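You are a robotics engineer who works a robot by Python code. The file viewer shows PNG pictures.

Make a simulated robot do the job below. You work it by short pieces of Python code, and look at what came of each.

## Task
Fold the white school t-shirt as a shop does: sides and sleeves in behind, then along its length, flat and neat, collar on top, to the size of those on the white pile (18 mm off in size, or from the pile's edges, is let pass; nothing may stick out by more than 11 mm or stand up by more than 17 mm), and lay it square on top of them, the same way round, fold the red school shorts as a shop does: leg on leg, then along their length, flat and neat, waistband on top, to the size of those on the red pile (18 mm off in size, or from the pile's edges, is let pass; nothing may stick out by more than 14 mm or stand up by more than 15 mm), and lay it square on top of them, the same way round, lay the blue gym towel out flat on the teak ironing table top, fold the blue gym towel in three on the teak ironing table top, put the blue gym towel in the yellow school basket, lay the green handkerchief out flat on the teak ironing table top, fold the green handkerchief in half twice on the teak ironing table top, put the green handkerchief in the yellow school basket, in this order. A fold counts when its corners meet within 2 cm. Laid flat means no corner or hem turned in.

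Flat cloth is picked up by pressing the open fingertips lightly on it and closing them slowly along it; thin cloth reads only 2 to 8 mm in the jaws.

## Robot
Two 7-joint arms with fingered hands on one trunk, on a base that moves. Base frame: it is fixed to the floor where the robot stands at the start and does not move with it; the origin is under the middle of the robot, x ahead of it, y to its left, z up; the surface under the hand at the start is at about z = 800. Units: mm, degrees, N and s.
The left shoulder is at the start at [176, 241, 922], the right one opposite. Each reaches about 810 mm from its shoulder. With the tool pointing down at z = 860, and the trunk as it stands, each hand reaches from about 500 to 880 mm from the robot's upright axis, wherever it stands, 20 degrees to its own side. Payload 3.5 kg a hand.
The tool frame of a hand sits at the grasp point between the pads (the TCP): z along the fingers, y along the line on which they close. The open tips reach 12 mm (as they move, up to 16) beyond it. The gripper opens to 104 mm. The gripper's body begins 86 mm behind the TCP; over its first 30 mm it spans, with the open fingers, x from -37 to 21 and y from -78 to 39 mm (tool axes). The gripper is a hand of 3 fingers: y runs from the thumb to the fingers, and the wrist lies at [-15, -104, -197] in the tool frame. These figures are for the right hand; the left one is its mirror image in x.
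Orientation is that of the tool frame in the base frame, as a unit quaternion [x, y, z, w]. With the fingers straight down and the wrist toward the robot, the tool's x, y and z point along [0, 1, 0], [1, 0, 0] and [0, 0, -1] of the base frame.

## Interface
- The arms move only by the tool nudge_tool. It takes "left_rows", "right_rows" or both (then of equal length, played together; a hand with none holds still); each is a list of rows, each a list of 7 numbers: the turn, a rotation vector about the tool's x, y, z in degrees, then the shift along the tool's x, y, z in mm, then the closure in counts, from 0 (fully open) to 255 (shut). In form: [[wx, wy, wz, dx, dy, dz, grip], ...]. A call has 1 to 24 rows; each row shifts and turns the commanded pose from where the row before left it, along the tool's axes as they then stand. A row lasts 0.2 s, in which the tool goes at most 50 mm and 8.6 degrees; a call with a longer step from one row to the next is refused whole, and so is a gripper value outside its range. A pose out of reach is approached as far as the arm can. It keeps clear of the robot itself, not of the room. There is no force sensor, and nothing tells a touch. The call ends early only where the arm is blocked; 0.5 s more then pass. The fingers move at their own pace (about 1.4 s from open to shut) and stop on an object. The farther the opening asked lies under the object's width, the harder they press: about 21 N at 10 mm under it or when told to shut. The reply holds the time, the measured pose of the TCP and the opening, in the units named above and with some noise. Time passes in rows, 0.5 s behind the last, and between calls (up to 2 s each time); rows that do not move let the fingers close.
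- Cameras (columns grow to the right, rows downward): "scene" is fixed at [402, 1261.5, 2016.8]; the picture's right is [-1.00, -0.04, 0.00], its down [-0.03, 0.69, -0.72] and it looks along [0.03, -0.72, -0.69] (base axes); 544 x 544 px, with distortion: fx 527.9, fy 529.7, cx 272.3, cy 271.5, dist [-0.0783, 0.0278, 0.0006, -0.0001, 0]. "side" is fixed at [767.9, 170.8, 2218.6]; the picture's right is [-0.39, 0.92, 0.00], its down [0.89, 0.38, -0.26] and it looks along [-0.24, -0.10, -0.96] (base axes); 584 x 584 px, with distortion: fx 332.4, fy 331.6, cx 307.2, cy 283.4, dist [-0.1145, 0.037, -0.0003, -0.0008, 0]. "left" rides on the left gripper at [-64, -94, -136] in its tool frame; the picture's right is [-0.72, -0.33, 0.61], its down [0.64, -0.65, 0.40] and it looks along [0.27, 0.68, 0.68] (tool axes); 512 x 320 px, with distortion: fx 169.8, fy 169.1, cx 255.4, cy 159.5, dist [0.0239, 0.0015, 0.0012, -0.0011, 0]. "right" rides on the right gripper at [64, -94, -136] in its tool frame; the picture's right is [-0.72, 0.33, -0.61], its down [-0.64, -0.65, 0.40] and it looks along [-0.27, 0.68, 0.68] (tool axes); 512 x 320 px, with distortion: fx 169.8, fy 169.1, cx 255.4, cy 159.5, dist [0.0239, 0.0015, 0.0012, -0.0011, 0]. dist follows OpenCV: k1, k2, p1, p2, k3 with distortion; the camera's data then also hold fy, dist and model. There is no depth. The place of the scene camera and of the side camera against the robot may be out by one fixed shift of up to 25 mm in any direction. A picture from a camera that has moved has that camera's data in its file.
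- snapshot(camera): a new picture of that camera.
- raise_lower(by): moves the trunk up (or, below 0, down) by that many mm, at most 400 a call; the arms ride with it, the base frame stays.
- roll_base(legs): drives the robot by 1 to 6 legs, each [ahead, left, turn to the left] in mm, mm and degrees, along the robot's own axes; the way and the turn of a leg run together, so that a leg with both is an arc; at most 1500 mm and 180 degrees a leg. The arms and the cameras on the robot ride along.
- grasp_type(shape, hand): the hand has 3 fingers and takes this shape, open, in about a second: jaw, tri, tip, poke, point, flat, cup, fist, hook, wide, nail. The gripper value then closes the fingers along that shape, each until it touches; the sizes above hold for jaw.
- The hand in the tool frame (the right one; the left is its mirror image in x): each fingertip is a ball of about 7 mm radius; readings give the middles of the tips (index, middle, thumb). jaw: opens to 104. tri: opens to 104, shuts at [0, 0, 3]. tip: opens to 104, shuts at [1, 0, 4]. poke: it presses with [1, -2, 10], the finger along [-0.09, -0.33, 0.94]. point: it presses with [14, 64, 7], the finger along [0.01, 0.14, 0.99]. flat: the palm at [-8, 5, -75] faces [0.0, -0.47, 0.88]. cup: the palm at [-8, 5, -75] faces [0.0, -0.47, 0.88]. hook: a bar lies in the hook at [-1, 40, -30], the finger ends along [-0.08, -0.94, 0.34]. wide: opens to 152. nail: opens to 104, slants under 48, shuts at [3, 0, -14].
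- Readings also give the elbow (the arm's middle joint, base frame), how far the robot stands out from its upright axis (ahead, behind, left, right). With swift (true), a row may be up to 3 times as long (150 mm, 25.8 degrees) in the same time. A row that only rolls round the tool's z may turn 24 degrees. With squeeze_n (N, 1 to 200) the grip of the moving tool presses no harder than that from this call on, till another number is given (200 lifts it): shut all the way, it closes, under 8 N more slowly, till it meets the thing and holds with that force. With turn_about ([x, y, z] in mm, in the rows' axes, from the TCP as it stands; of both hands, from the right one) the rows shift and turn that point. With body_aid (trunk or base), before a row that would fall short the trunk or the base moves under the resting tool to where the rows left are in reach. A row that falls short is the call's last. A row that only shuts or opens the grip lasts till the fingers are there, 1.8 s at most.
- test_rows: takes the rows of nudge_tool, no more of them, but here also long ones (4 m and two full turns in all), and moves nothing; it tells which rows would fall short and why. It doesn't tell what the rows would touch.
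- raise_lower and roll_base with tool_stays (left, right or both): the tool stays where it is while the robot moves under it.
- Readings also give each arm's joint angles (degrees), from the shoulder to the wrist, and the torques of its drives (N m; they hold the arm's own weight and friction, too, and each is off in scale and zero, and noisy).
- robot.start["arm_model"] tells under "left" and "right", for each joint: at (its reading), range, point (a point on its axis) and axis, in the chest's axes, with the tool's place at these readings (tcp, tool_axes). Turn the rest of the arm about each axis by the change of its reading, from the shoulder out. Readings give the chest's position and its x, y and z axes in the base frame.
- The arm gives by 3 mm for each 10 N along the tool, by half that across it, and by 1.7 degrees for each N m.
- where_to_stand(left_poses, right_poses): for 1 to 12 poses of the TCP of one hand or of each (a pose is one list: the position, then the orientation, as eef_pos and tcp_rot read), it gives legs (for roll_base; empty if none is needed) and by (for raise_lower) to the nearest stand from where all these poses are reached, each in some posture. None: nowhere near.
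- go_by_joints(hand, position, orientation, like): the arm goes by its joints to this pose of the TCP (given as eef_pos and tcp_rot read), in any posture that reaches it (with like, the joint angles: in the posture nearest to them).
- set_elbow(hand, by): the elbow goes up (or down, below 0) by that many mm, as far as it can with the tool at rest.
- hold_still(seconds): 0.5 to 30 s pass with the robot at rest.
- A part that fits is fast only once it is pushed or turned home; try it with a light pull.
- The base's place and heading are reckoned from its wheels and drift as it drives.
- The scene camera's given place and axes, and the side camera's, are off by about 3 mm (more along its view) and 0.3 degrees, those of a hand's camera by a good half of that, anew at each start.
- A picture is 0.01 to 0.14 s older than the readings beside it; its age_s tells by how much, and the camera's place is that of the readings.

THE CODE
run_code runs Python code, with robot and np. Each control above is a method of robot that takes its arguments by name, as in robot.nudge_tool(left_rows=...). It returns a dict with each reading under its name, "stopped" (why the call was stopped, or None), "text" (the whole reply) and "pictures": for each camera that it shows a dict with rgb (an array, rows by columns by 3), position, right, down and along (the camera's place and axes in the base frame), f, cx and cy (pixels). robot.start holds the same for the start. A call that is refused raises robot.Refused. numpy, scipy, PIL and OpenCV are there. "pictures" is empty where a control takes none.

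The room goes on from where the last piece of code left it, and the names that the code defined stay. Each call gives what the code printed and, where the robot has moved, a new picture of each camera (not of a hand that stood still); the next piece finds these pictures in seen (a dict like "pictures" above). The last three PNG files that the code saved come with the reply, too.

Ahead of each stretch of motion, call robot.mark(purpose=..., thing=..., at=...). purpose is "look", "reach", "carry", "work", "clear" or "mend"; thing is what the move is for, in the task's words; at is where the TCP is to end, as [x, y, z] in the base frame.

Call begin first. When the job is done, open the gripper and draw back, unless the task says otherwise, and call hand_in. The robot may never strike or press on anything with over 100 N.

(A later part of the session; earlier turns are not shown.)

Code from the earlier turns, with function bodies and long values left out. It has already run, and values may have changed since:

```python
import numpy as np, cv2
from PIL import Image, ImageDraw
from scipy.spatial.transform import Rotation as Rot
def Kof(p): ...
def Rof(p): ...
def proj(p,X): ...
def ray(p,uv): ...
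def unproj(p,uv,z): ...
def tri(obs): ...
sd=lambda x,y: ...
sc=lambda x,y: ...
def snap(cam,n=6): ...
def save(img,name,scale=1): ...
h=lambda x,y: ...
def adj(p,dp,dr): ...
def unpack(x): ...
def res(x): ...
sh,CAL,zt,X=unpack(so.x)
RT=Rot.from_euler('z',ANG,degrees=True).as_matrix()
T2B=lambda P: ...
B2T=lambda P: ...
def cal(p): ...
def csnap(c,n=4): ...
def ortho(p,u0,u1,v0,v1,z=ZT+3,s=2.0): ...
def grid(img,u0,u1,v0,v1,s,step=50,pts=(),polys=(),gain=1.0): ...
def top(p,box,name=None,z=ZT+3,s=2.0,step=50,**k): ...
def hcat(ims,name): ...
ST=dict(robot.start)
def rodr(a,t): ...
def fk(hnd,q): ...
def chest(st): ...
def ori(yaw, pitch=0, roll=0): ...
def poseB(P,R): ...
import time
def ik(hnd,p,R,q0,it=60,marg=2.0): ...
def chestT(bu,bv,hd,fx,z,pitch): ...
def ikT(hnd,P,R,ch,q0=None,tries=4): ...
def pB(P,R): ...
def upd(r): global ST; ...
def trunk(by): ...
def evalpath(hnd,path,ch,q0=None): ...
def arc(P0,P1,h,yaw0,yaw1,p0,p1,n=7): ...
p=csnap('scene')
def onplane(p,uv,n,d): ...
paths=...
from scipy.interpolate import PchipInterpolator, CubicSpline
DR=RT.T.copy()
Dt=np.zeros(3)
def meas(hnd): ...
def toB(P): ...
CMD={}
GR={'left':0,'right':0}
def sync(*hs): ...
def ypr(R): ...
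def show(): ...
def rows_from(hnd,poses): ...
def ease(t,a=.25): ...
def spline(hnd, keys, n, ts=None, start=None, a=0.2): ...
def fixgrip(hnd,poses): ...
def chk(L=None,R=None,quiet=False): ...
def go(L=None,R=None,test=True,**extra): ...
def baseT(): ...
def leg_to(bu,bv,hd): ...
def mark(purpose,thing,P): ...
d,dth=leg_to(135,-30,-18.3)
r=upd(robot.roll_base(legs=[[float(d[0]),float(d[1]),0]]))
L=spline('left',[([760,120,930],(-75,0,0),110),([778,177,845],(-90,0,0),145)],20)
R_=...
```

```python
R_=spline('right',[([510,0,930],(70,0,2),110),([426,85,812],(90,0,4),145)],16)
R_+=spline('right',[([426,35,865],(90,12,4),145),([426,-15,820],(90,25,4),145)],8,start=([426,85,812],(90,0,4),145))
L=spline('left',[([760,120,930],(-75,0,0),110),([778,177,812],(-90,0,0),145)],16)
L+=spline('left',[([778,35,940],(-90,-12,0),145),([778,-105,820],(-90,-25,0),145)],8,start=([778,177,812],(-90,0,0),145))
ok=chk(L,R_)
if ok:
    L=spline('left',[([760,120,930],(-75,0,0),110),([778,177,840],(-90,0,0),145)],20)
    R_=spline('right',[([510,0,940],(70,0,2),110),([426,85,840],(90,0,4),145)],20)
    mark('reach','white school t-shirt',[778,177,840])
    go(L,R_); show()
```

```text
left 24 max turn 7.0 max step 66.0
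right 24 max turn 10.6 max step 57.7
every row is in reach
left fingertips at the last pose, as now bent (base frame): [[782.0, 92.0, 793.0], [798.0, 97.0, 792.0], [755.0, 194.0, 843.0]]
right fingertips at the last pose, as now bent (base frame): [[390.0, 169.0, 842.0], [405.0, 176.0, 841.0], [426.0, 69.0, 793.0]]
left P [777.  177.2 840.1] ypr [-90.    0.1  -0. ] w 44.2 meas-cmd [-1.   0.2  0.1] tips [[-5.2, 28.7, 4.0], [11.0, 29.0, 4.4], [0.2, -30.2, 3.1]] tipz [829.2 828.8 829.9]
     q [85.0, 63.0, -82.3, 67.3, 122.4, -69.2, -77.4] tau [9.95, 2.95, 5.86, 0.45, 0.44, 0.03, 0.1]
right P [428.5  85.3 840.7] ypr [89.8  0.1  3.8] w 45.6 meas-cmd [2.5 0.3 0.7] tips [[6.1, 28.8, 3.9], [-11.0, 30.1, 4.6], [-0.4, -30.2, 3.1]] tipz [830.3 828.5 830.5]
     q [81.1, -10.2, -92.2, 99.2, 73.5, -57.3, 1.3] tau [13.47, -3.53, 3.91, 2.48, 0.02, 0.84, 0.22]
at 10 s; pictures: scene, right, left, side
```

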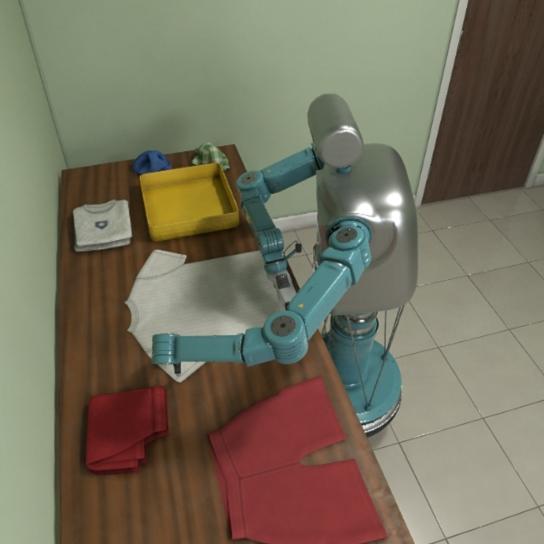

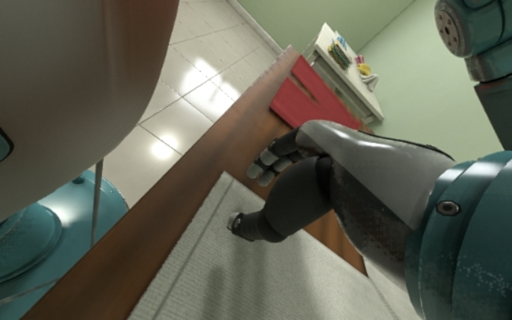

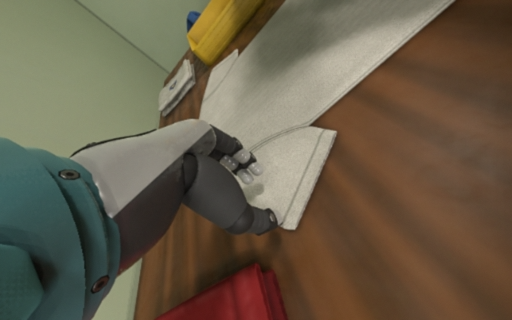

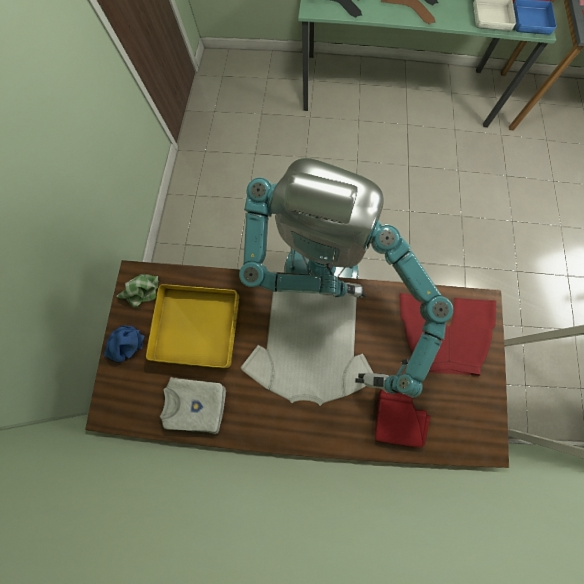

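```python
def cal(p):
    c=p['name']
    if c in('side','scene'): return adj(p,*CAL[c])
    q=dict(p); M=RT@DR
    q['position']=M@p['position']+RT@Dt
    for k in('right','down','along'): q[k]=M@p[k]
    return q
def tipsT(hnd):
    P,R=meas(hnd); return P+np.array(ST[hnd+'_fingertips'])@R.T
pl=csnap('left');pr=csnap('right')
SH=[(400,120),(697,120),(679,156),(782,218),(860,90),(904,-9),(904,-124),(860,-220),(779,-349),(678,-286),(697,-248),(400,-248)]
a=top(pl,(600,900,20,280),z=800,s=3,polys=[SH],pts=tipsT('left')[:,:2]); b=top(pr,(320,620,-60,200),z=800,s=3,polys=[SH],pts=tipsT('right')[:,:2],gain=1.3)
hcat([a,b],'a.png')
def zoom(p,hnd=None,half=90,k=5,gain=1.2):
    hnd=hnd or p['name']; c=proj(p,T2B(meas(hnd)[0]))[0]; x0=int(max(0,c[0]-half));y0=int(max(0,c[1]-half))
    im=Image.fromarray(np.clip(p['rgb'][y0:y0+2*half,x0:x0+2*half]*gain,0,255).astype(np.uint8)); im=im.resize((im.width*k,im.height*k),Image.BICUBIC)
    d=ImageDraw.Draw(im)
    for uv in proj(p,T2B(tipsT(hnd))):
        x,y=(uv[0]-x0+.5)*k,(uv[1]-y0+.5)*k; d.ellipse([x-2,y-2,x+2,y+2],fill=(255,0,255))
    return im
hcat([zoom(pl),zoom(pr)],'b.png')
```

```text
at 10 s; pictures: a.png, b.png
```

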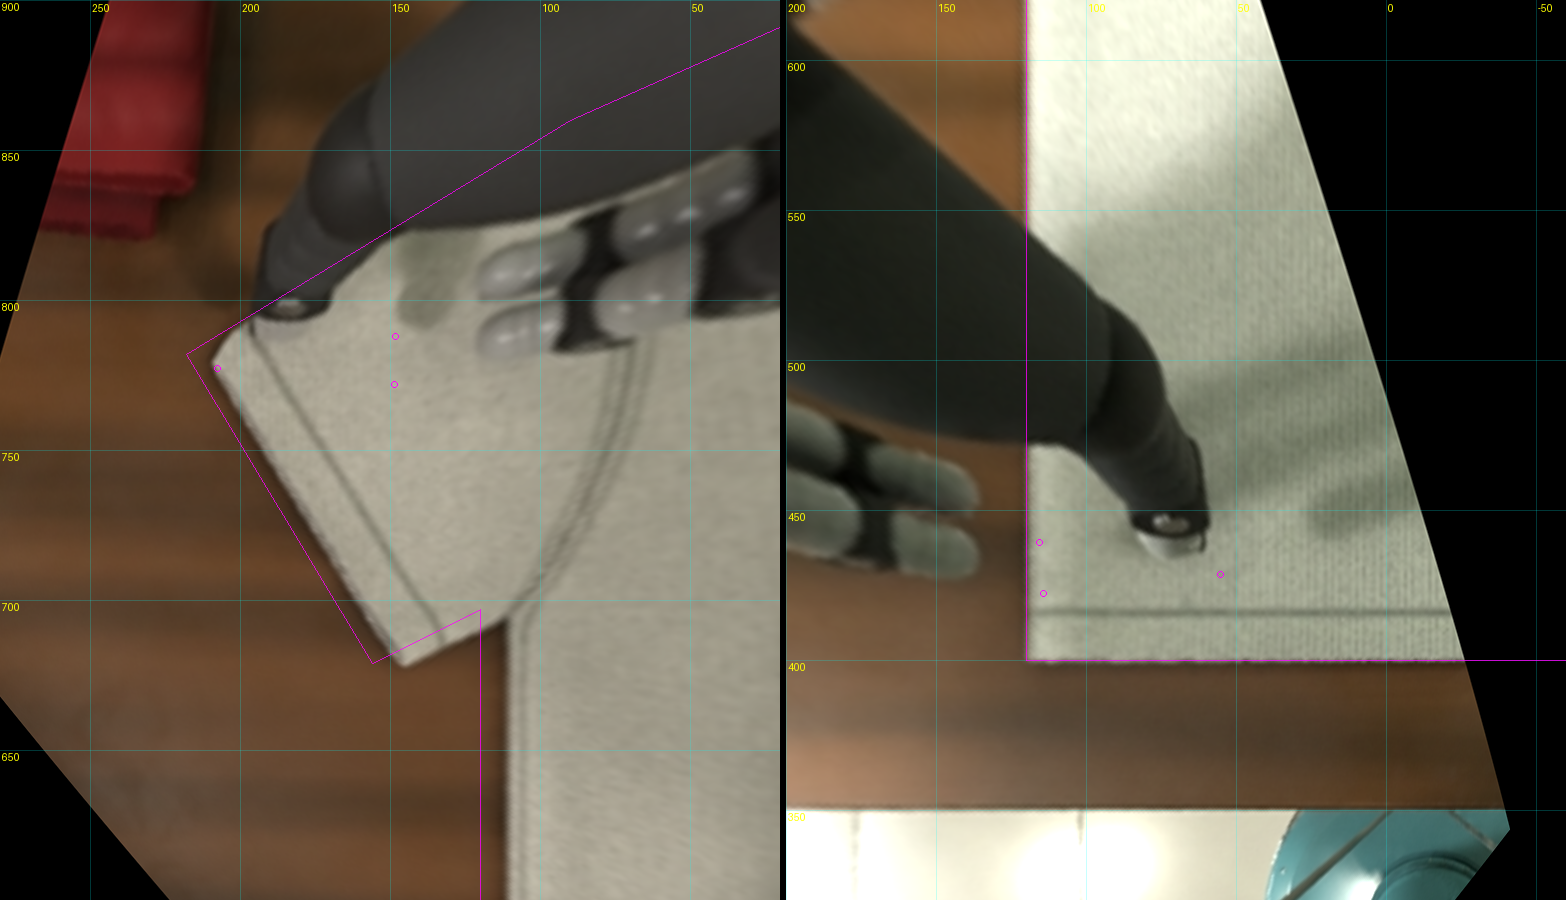

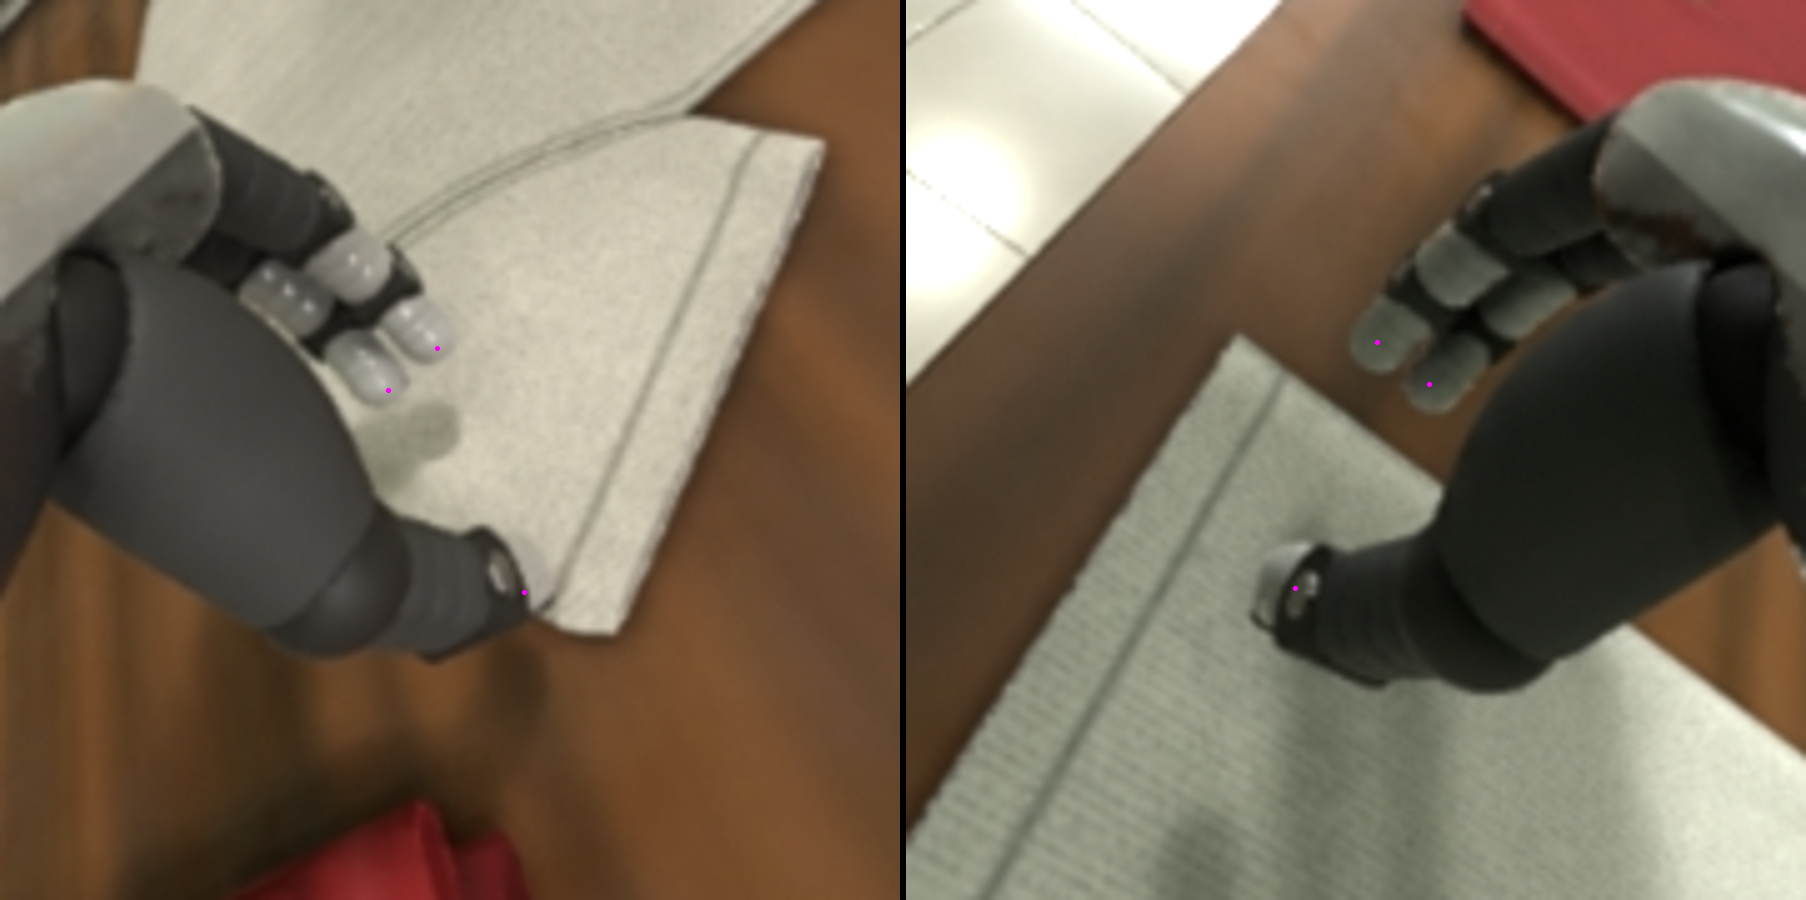

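```python
HV={'pl1':pl,'pr1':pr}
L=spline('left',[([777,170,813],(-90,0,0),145)],4)
R_=spline('right',[([425,79,813],(90,0,3),145)],4)
go(L,R_); show()
pl=csnap('left');pr=csnap('right'); hcat([zoom(pl),zoom(pr)],'b.png')
```

```text
left P [775.8 170.5 812.9] ypr [-90.    0.1  -0.1] w 44.2 meas-cmd [-1.2  0.5 -0.1] tips [[-5.2, 28.7, 4.0], [11.0, 29.0, 4.4], [0.2, -30.2, 3.1]] tipz [802.  801.5 802.7]
     q [82.1, 61.3, -82.5, 66.0, 122.8, -66.5, -79.1] tau [9.47, 3.46, 5.59, 0.16, 0.39, 0.14, 0.04]
right P [428.6  78.6 814. ] ypr [89.8 -0.1  2.9] w 45.6 meas-cmd [ 3.6 -0.4  1. ] tips [[6.1, 28.8, 3.9], [-11.0, 30.1, 4.6], [-0.4, -30.2, 3.1]] tipz [803.4 801.8 803.9]
     q [75.8, -8.6, -92.7, 99.3, 68.5, -58.3, -0.7] tau [12.53, -4.21, 3.61, 2.8, 0.01, 0.77, 0.09]
at 11 s; pictures: scene, right, left, side, b.png
```

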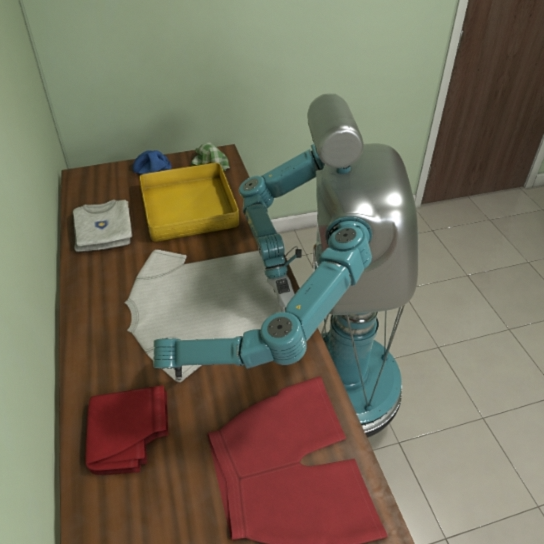

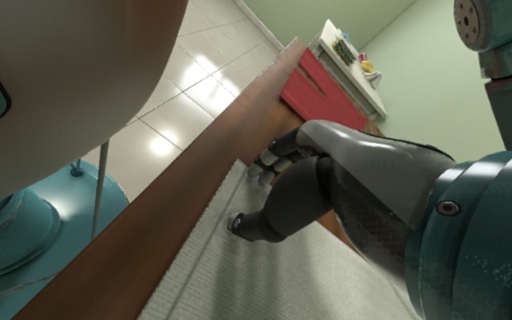

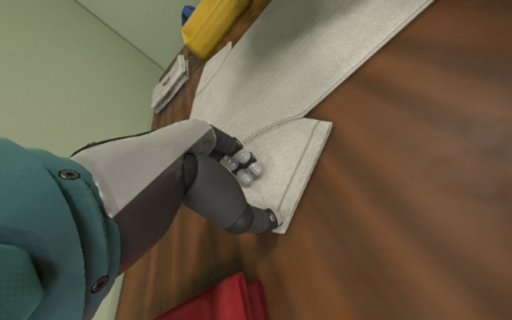

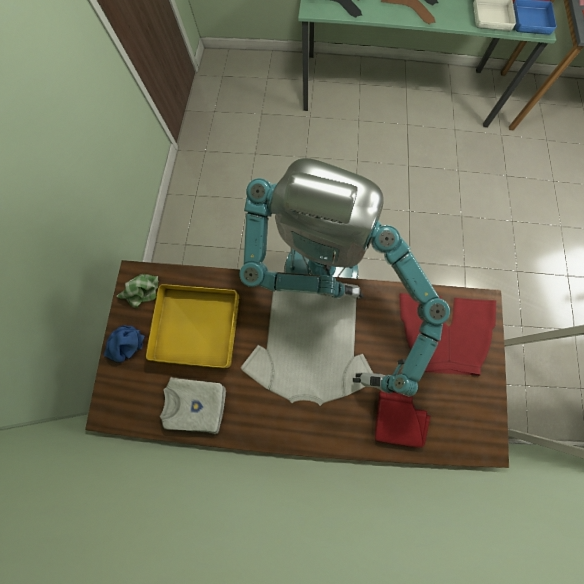

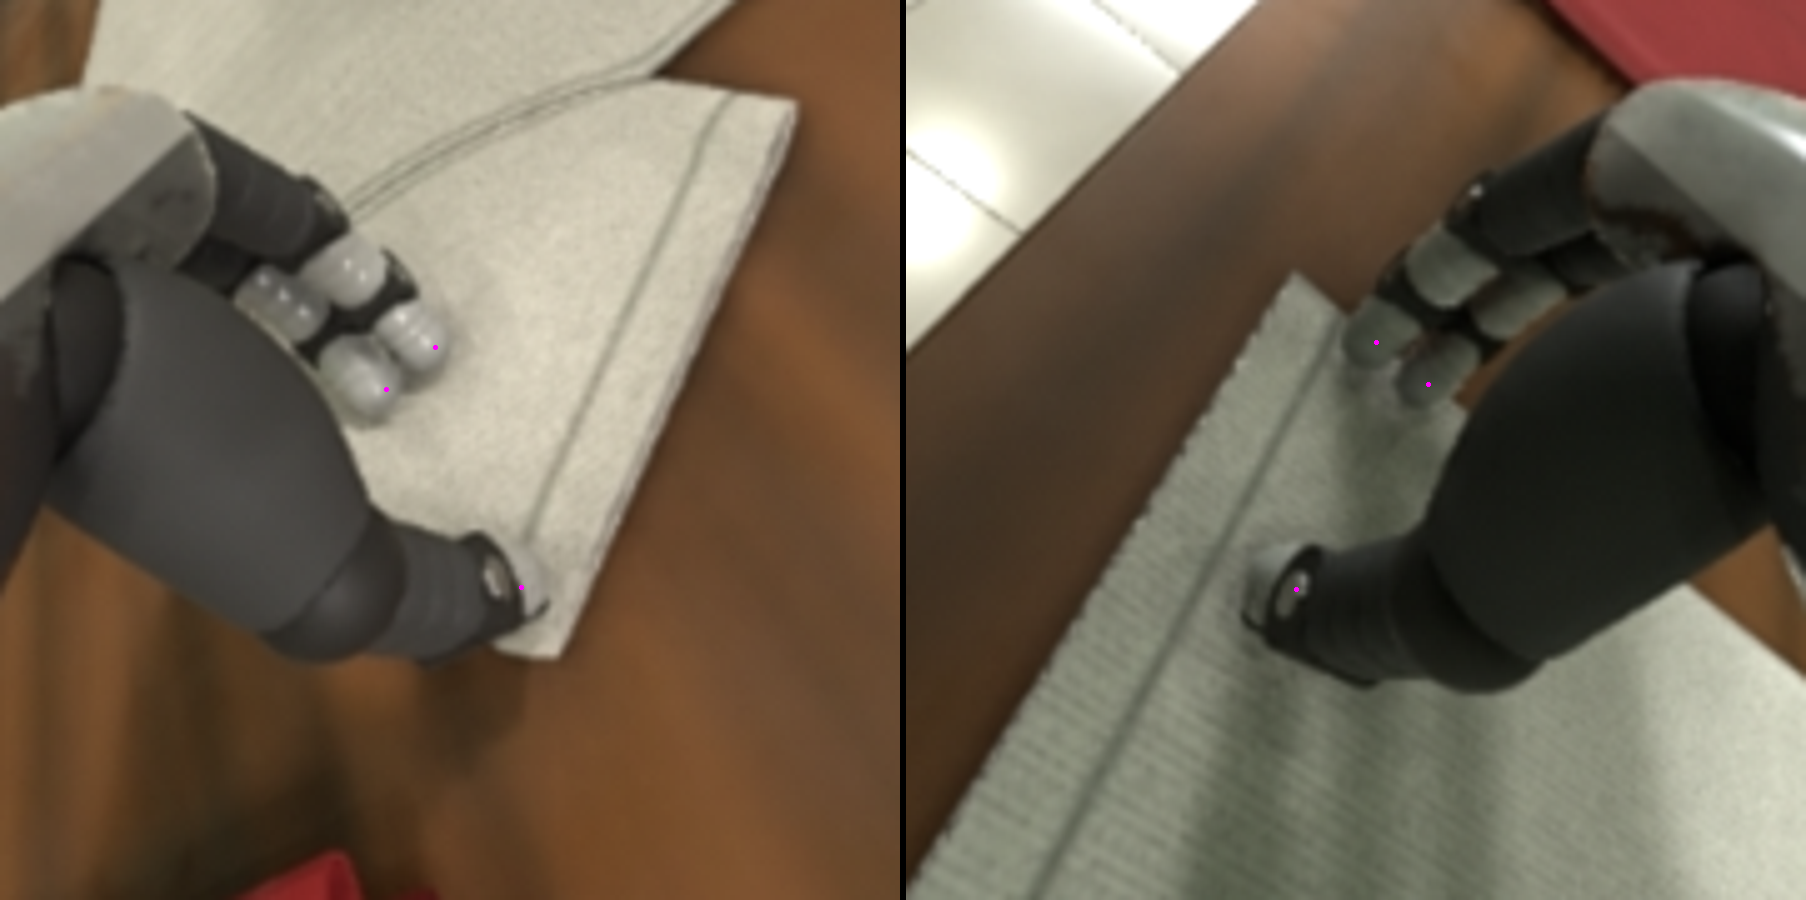

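```python
HV.update(pl2=pl,pr2=pr)
L=spline('left',[([777,170,810],(-90,0,0),145)],1)
R_=spline('right',[([425,79,809.5],(90,0,3),145)],1)
go(L,R_); show()
pl=csnap('left');pr=csnap('right'); hcat([zoom(pl),zoom(pr)],'b.png')
```

```text
left P [776.7 168.3 813.1] ypr [-90.    0.2  -0. ] w 44.6 meas-cmd [-0.3 -1.7  3.1] tips [[-5.2, 28.7, 4.0], [11.0, 29.0, 4.4], [0.5, -31.0, 2.5]] tipz [802.2 801.8 803.5]
     q [81.9, 61.0, -82.4, 65.5, 122.9, -66.4, -79.4] tau [8.1, 3.13, 4.3, 0.0, -0.13, 0.27, 0.0]
right P [427.3  79.5 813.2] ypr [89.8  0.1  2.8] w 46.1 meas-cmd [2.3 0.5 3.7] tips [[6.1, 28.8, 3.9], [-11.0, 29.5, 3.2], [0.2, -31.3, 3.5]] tipz [802.6 802.5 802.7]
     q [75.5, -8.6, -92.9, 99.3, 68.1, -58.1, -0.6] tau [11.54, -3.78, 1.93, 2.79, 0.19, -0.17, 0.23]
at 12 s; pictures: scene, side, b.png
```

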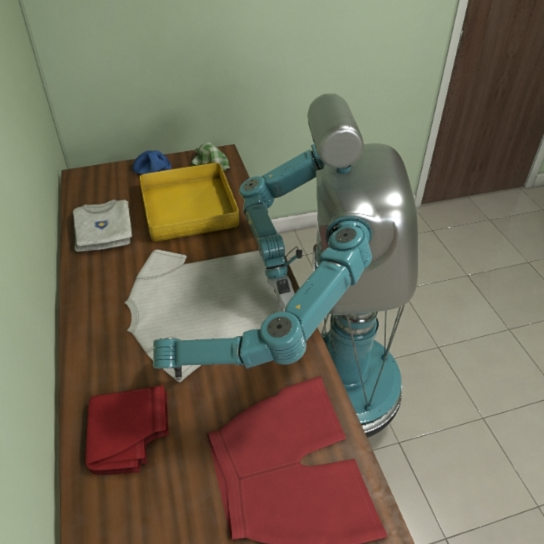

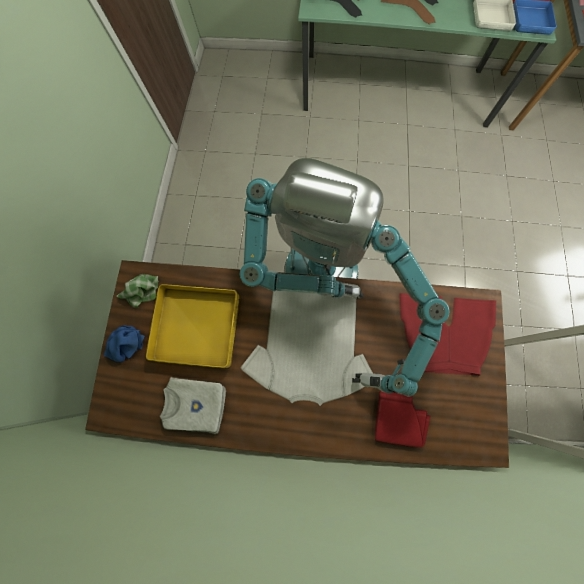

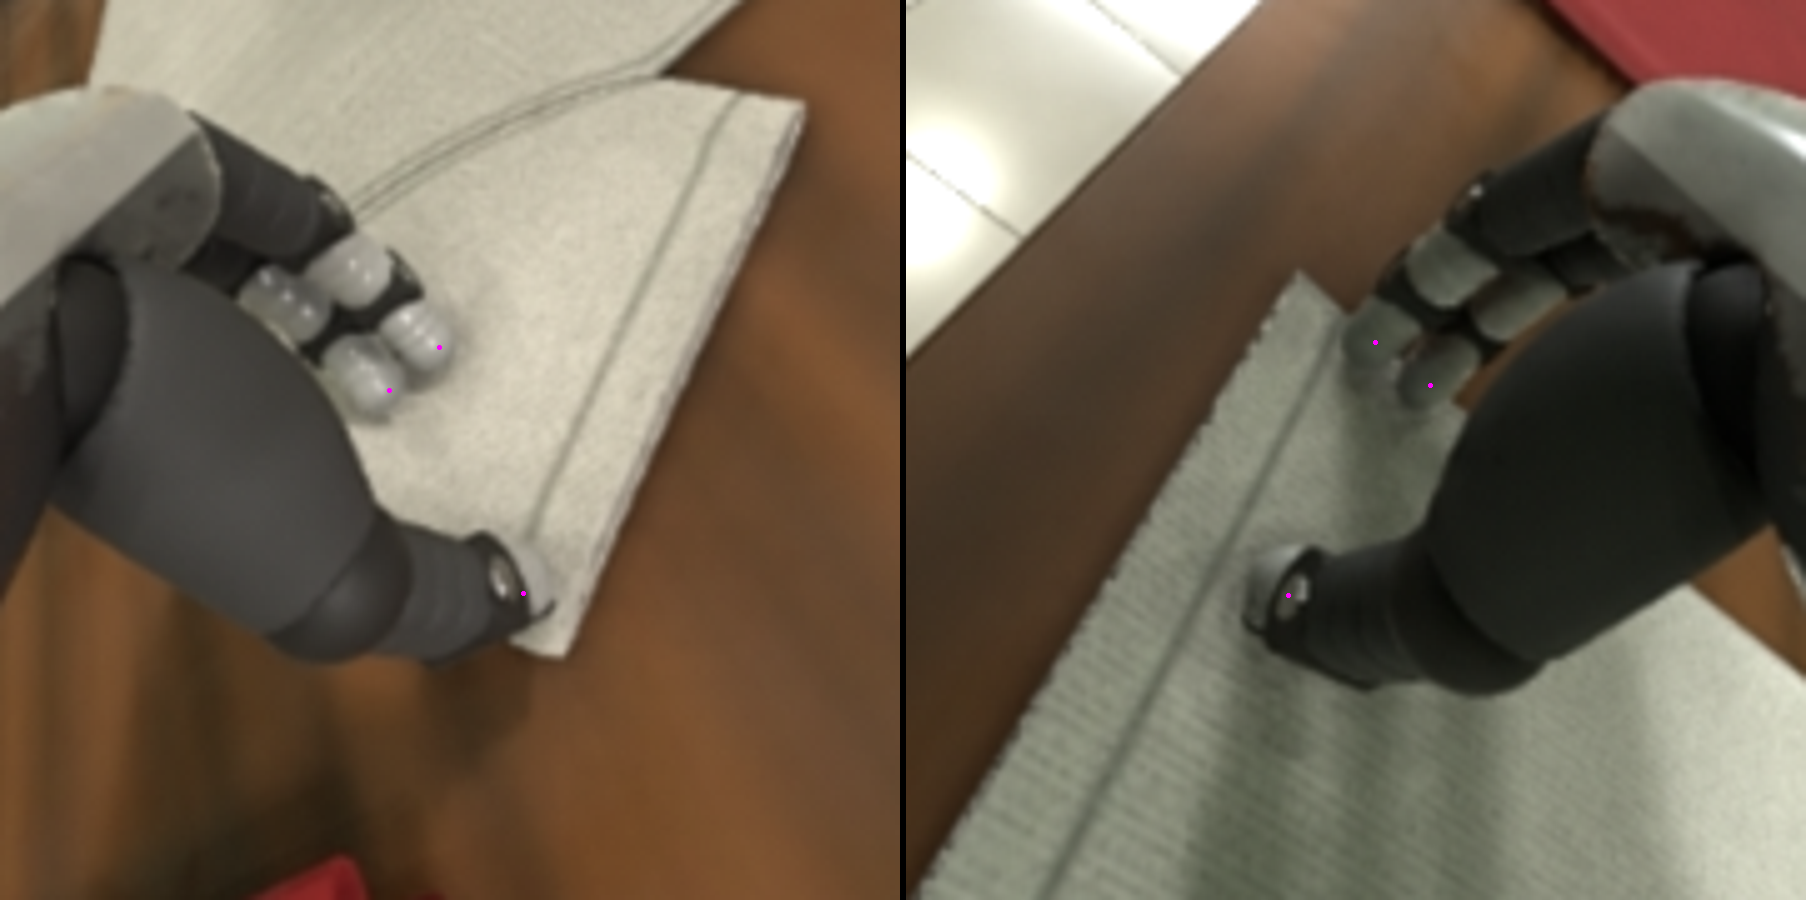

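```python
ZT=800.5
def lin(hnd,P,ang,g,n,start=None): return spline(hnd,[(P,ang,g)],n,start=start,a=0)
mark('work','white school t-shirt',[777,150,811])
L=lin('left',[777,150,811],(-90,0,0),255,8)
R_=lin('right',[425,59,810.5],(90,0,3),255,8)
go(L+[L[-1]],R_+[R_[-1]]); show()
pl=csnap('left');pr=csnap('right'); hcat([zoom(pl),zoom(pr)],'b.png')
```

```text
left P [777.3 149.  814. ] ypr [-90.    0.2  -0.1] w 9.5 meas-cmd [ 0.3 -1.   3. ] tips [[-5.8, 11.3, 3.4], [11.3, 8.1, 2.1], [-3.1, -3.4, 0.0]] tipz [803.7 804.9 807. ]
     q [82.1, 59.5, -82.3, 66.9, 121.4, -65.0, -76.4] tau [9.19, 3.25, 5.1, 0.51, 0.27, 0.12, 0.04]
right P [427.8  60.1 812.7] ypr [89.9  0.1  3. ] w 10.2 meas-cmd [2.8 1.1 2.2] tips [[7.1, 10.0, 3.0], [-11.0, 10.1, 3.5], [0.9, -4.8, -0.1]] tipz [803.1 801.7 805.8]
     q [75.7, -4.9, -92.5, 102.6, 68.6, -58.1, -1.2] tau [12.83, -2.38, 2.39, 2.53, 0.07, -0.23, 0.1]
at 14 s; pictures: scene, right, left, side, b.png
```

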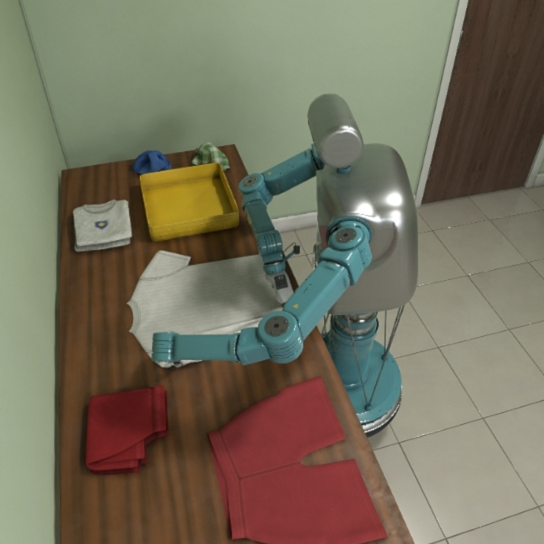

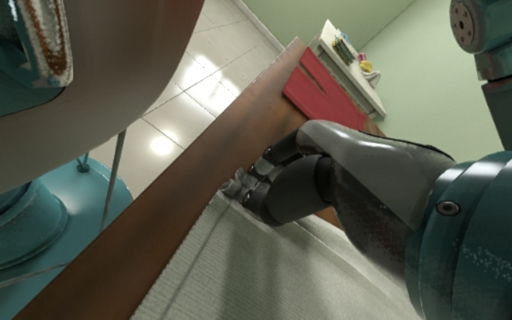

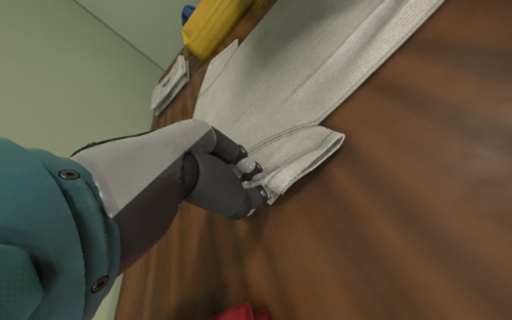

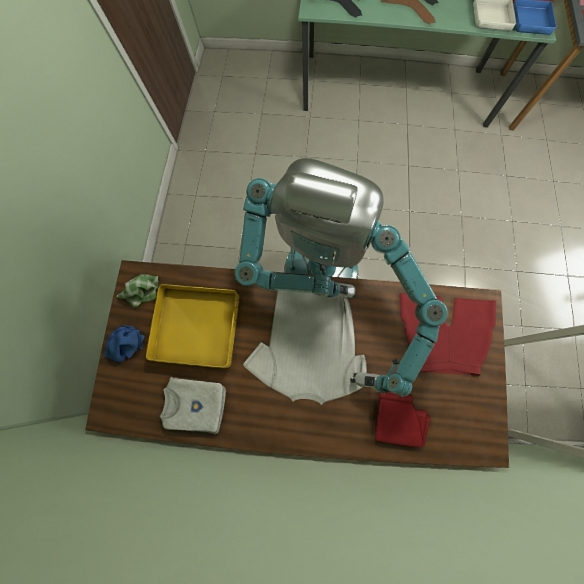

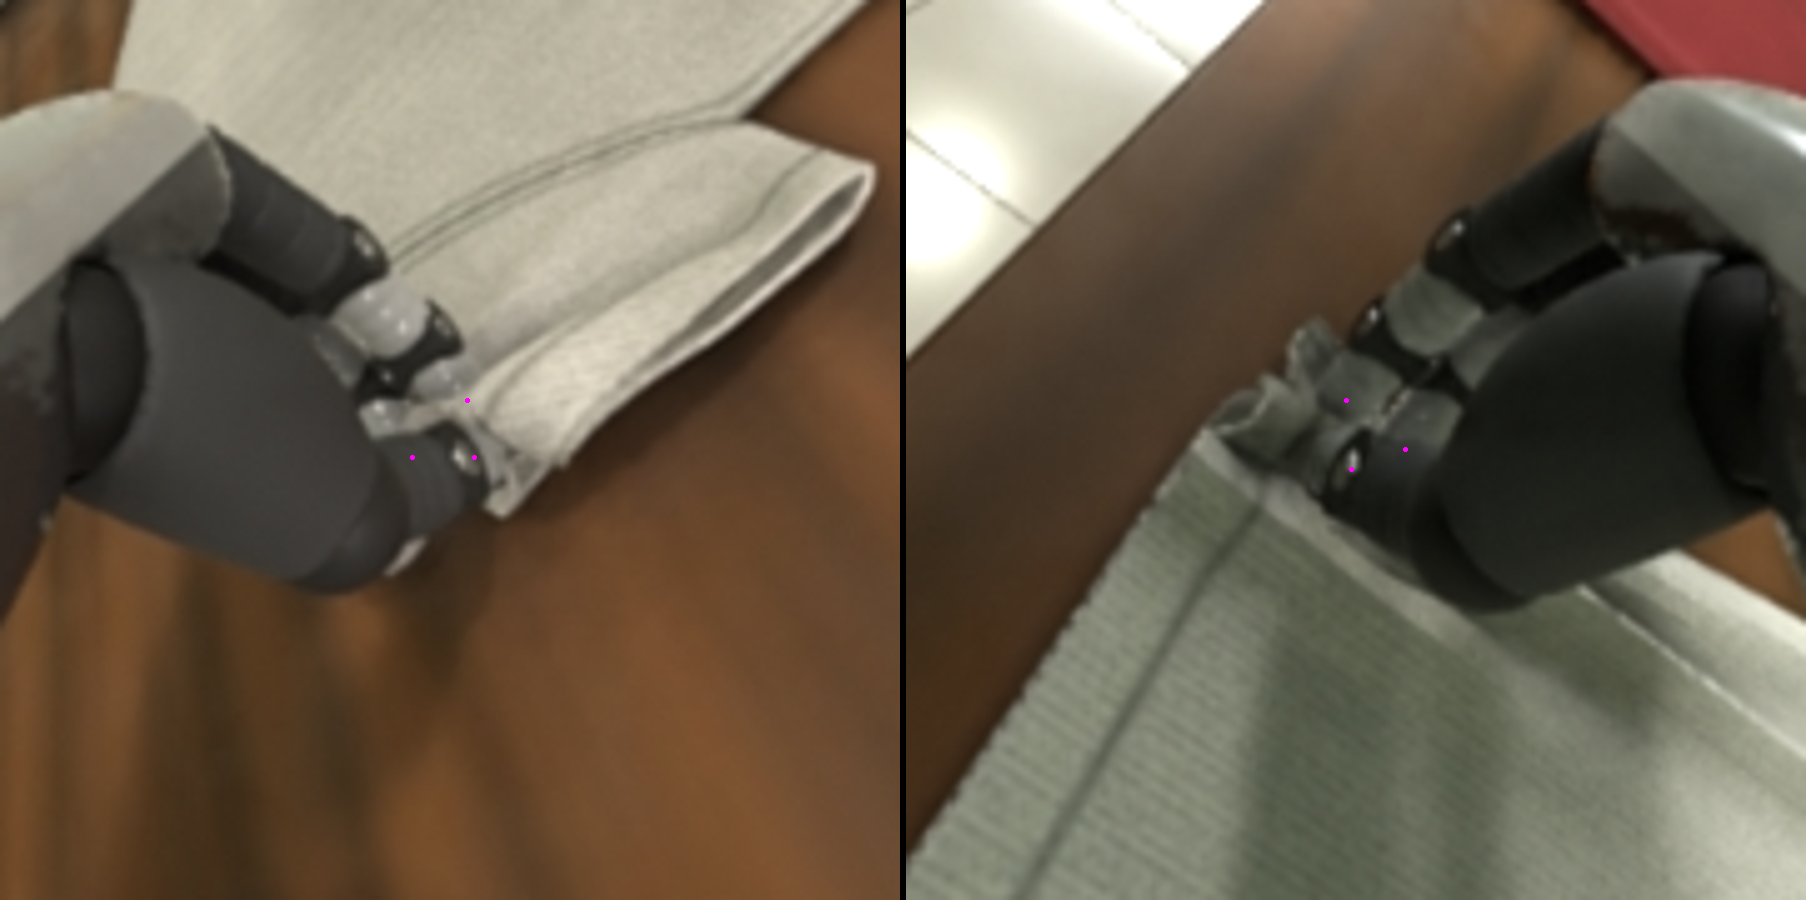

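```python
def both(box,name='a.png',s=1.4,z=None,cams=('side','scene'),**k):
    ps=[csnap(c) for c in cams]
    hcat([top(p,box,z=(z or ZT+3),s=s,**k) for p in ps],name); return ps
ps=both((350,950,-400,270),polys=[SH],pts=[meas('left')[0][:2],meas('right')[0][:2]],z=800)
hcat([top(pl,(450,950,-150,250),z=804,s=2,polys=[SH]),top(pr,(350,850,-150,250),z=804,s=2,polys=[SH],gain=1.3)],'b.png')
```

```text
at 14 s; pictures: a.png, b.png
```

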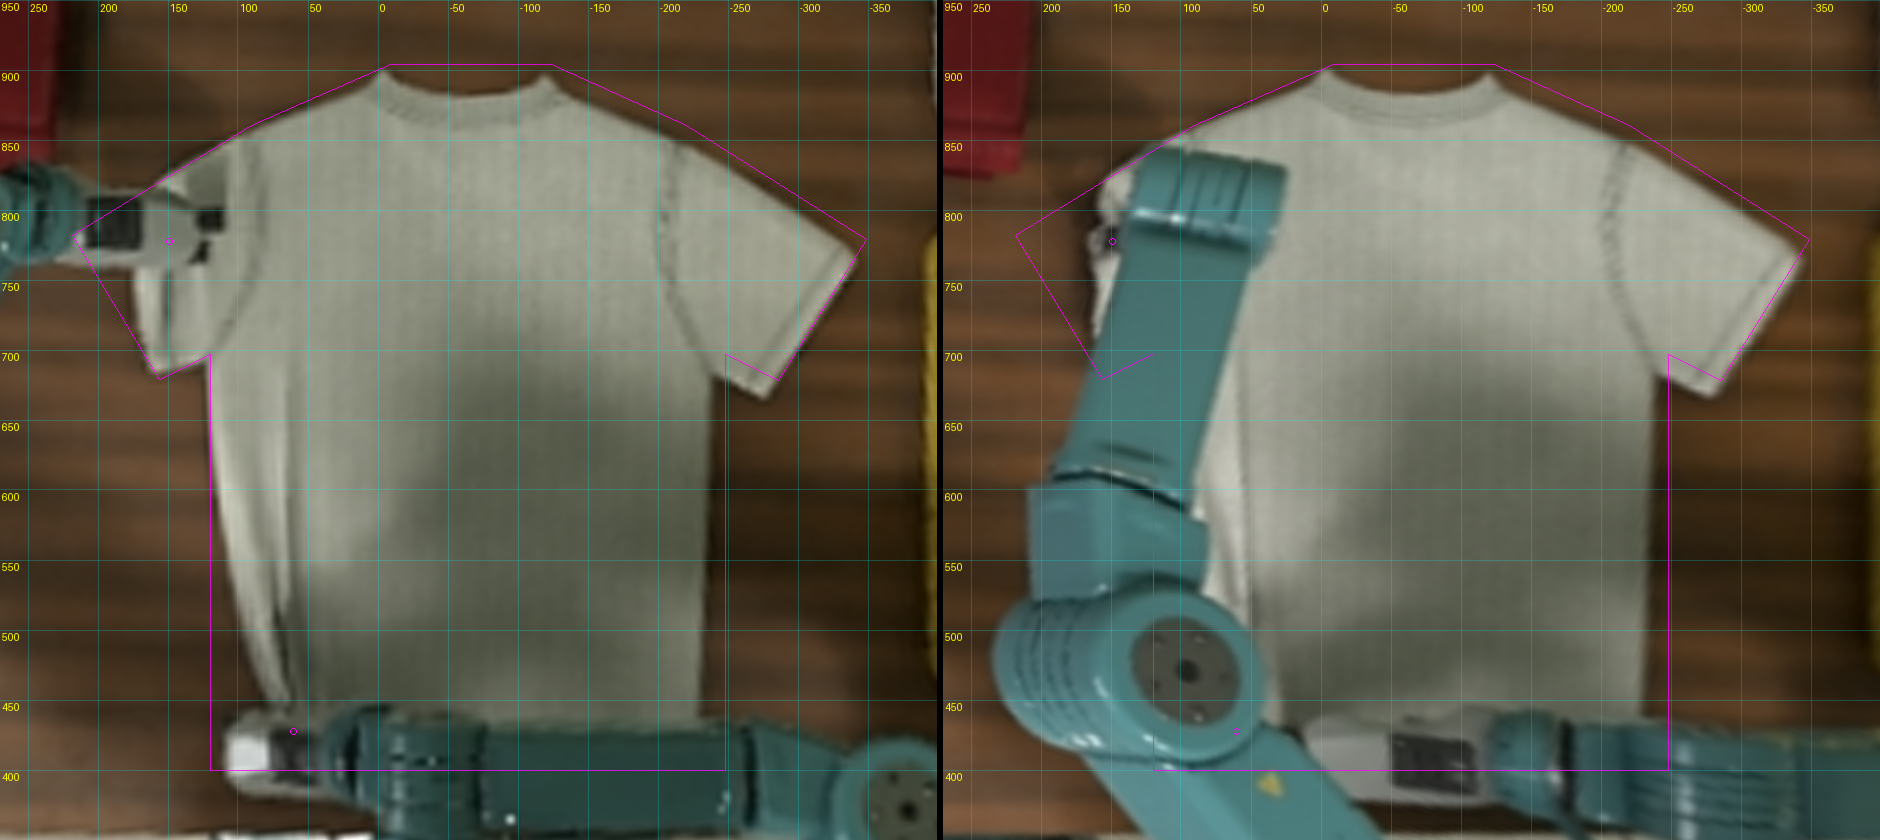

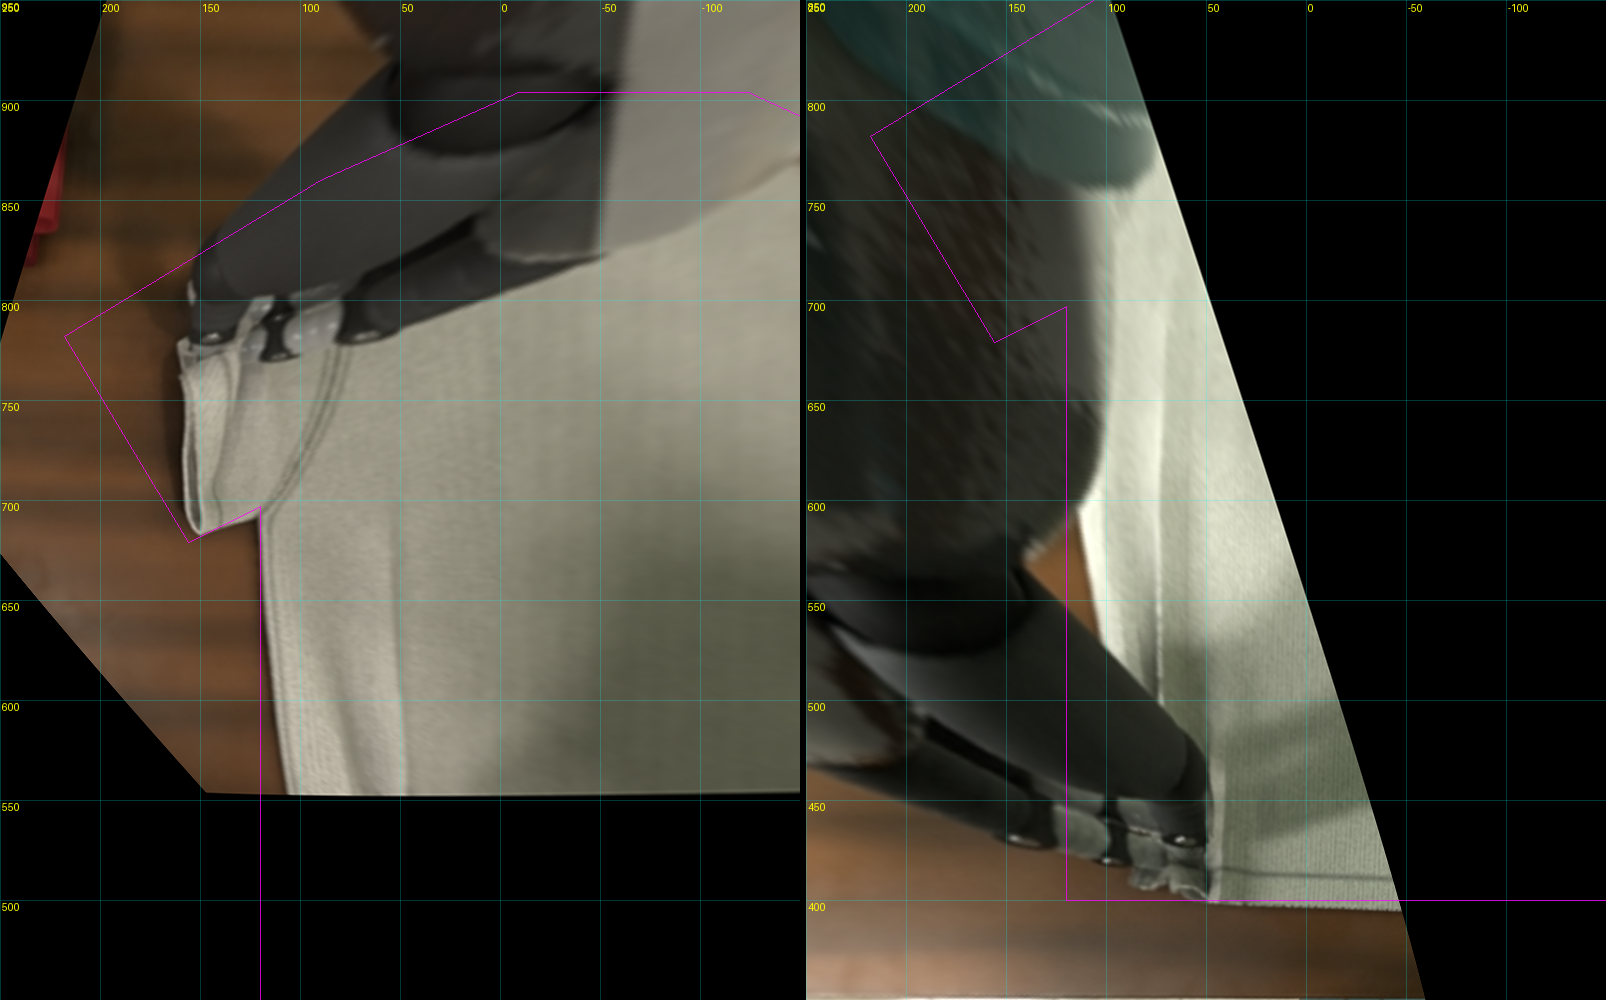

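```python
mark('mend','white school t-shirt',[425,118,830])
R_=lin('right',[425,72,812],(90,0,3),255,2)
R_+=lin('right',[425,100,812],(90,0,3),135,7,start=([425,72,812],(90,0,3),255))
R_+=spline('right',[([425,104,826],(90,0,3),135),([425,118,830],(90,0,3),200)],4,start=([425,100,812],(90,0,3),135))
go(None,R_); show()
pr=csnap('right'); hcat([zoom(pr),top(pr,(350,650,-50,250),z=804,s=3,gain=1.3,pts=tipsT('right')[:,:2])],'b.png')
ps=both((350,950,-400,270),polys=[SH],pts=[meas('left')[0][:2],meas('right')[0][:2]],z=800)
```

```text
left P [776.7 149.8 813.7] ypr [-90.    0.2  -0.1] w 3.8 meas-cmd [-0.3 -0.2  2.7] tips [[-8.1, 9.4, 4.3], [10.8, 5.3, 2.2], [-3.3, -4.5, 0.8]] tipz [802.5 804.5 805.9]
     q [82.2, 59.5, -82.3, 67.0, 121.4, -65.1, -76.3] tau [8.18, 3.19, 4.69, 0.07, 0.0, 0.15, -0.03]
right P [426.2 117.7 829.7] ypr [89.9 -0.1  2.9] w 29.3 meas-cmd [ 1.2 -0.3 -0.3] tips [[5.8, 18.6, 3.7], [-11.1, 20.1, 4.6], [1.0, -23.4, 2.9]] tipz [819.3 817.5 819.9]
     q [76.1, -16.2, -91.2, 93.0, 68.8, -60.1, 0.2] tau [11.92, -4.12, 3.93, 3.38, -0.03, 0.8, 0.19]
at 17 s; pictures: scene, right, left, side, b.png, a.png
```

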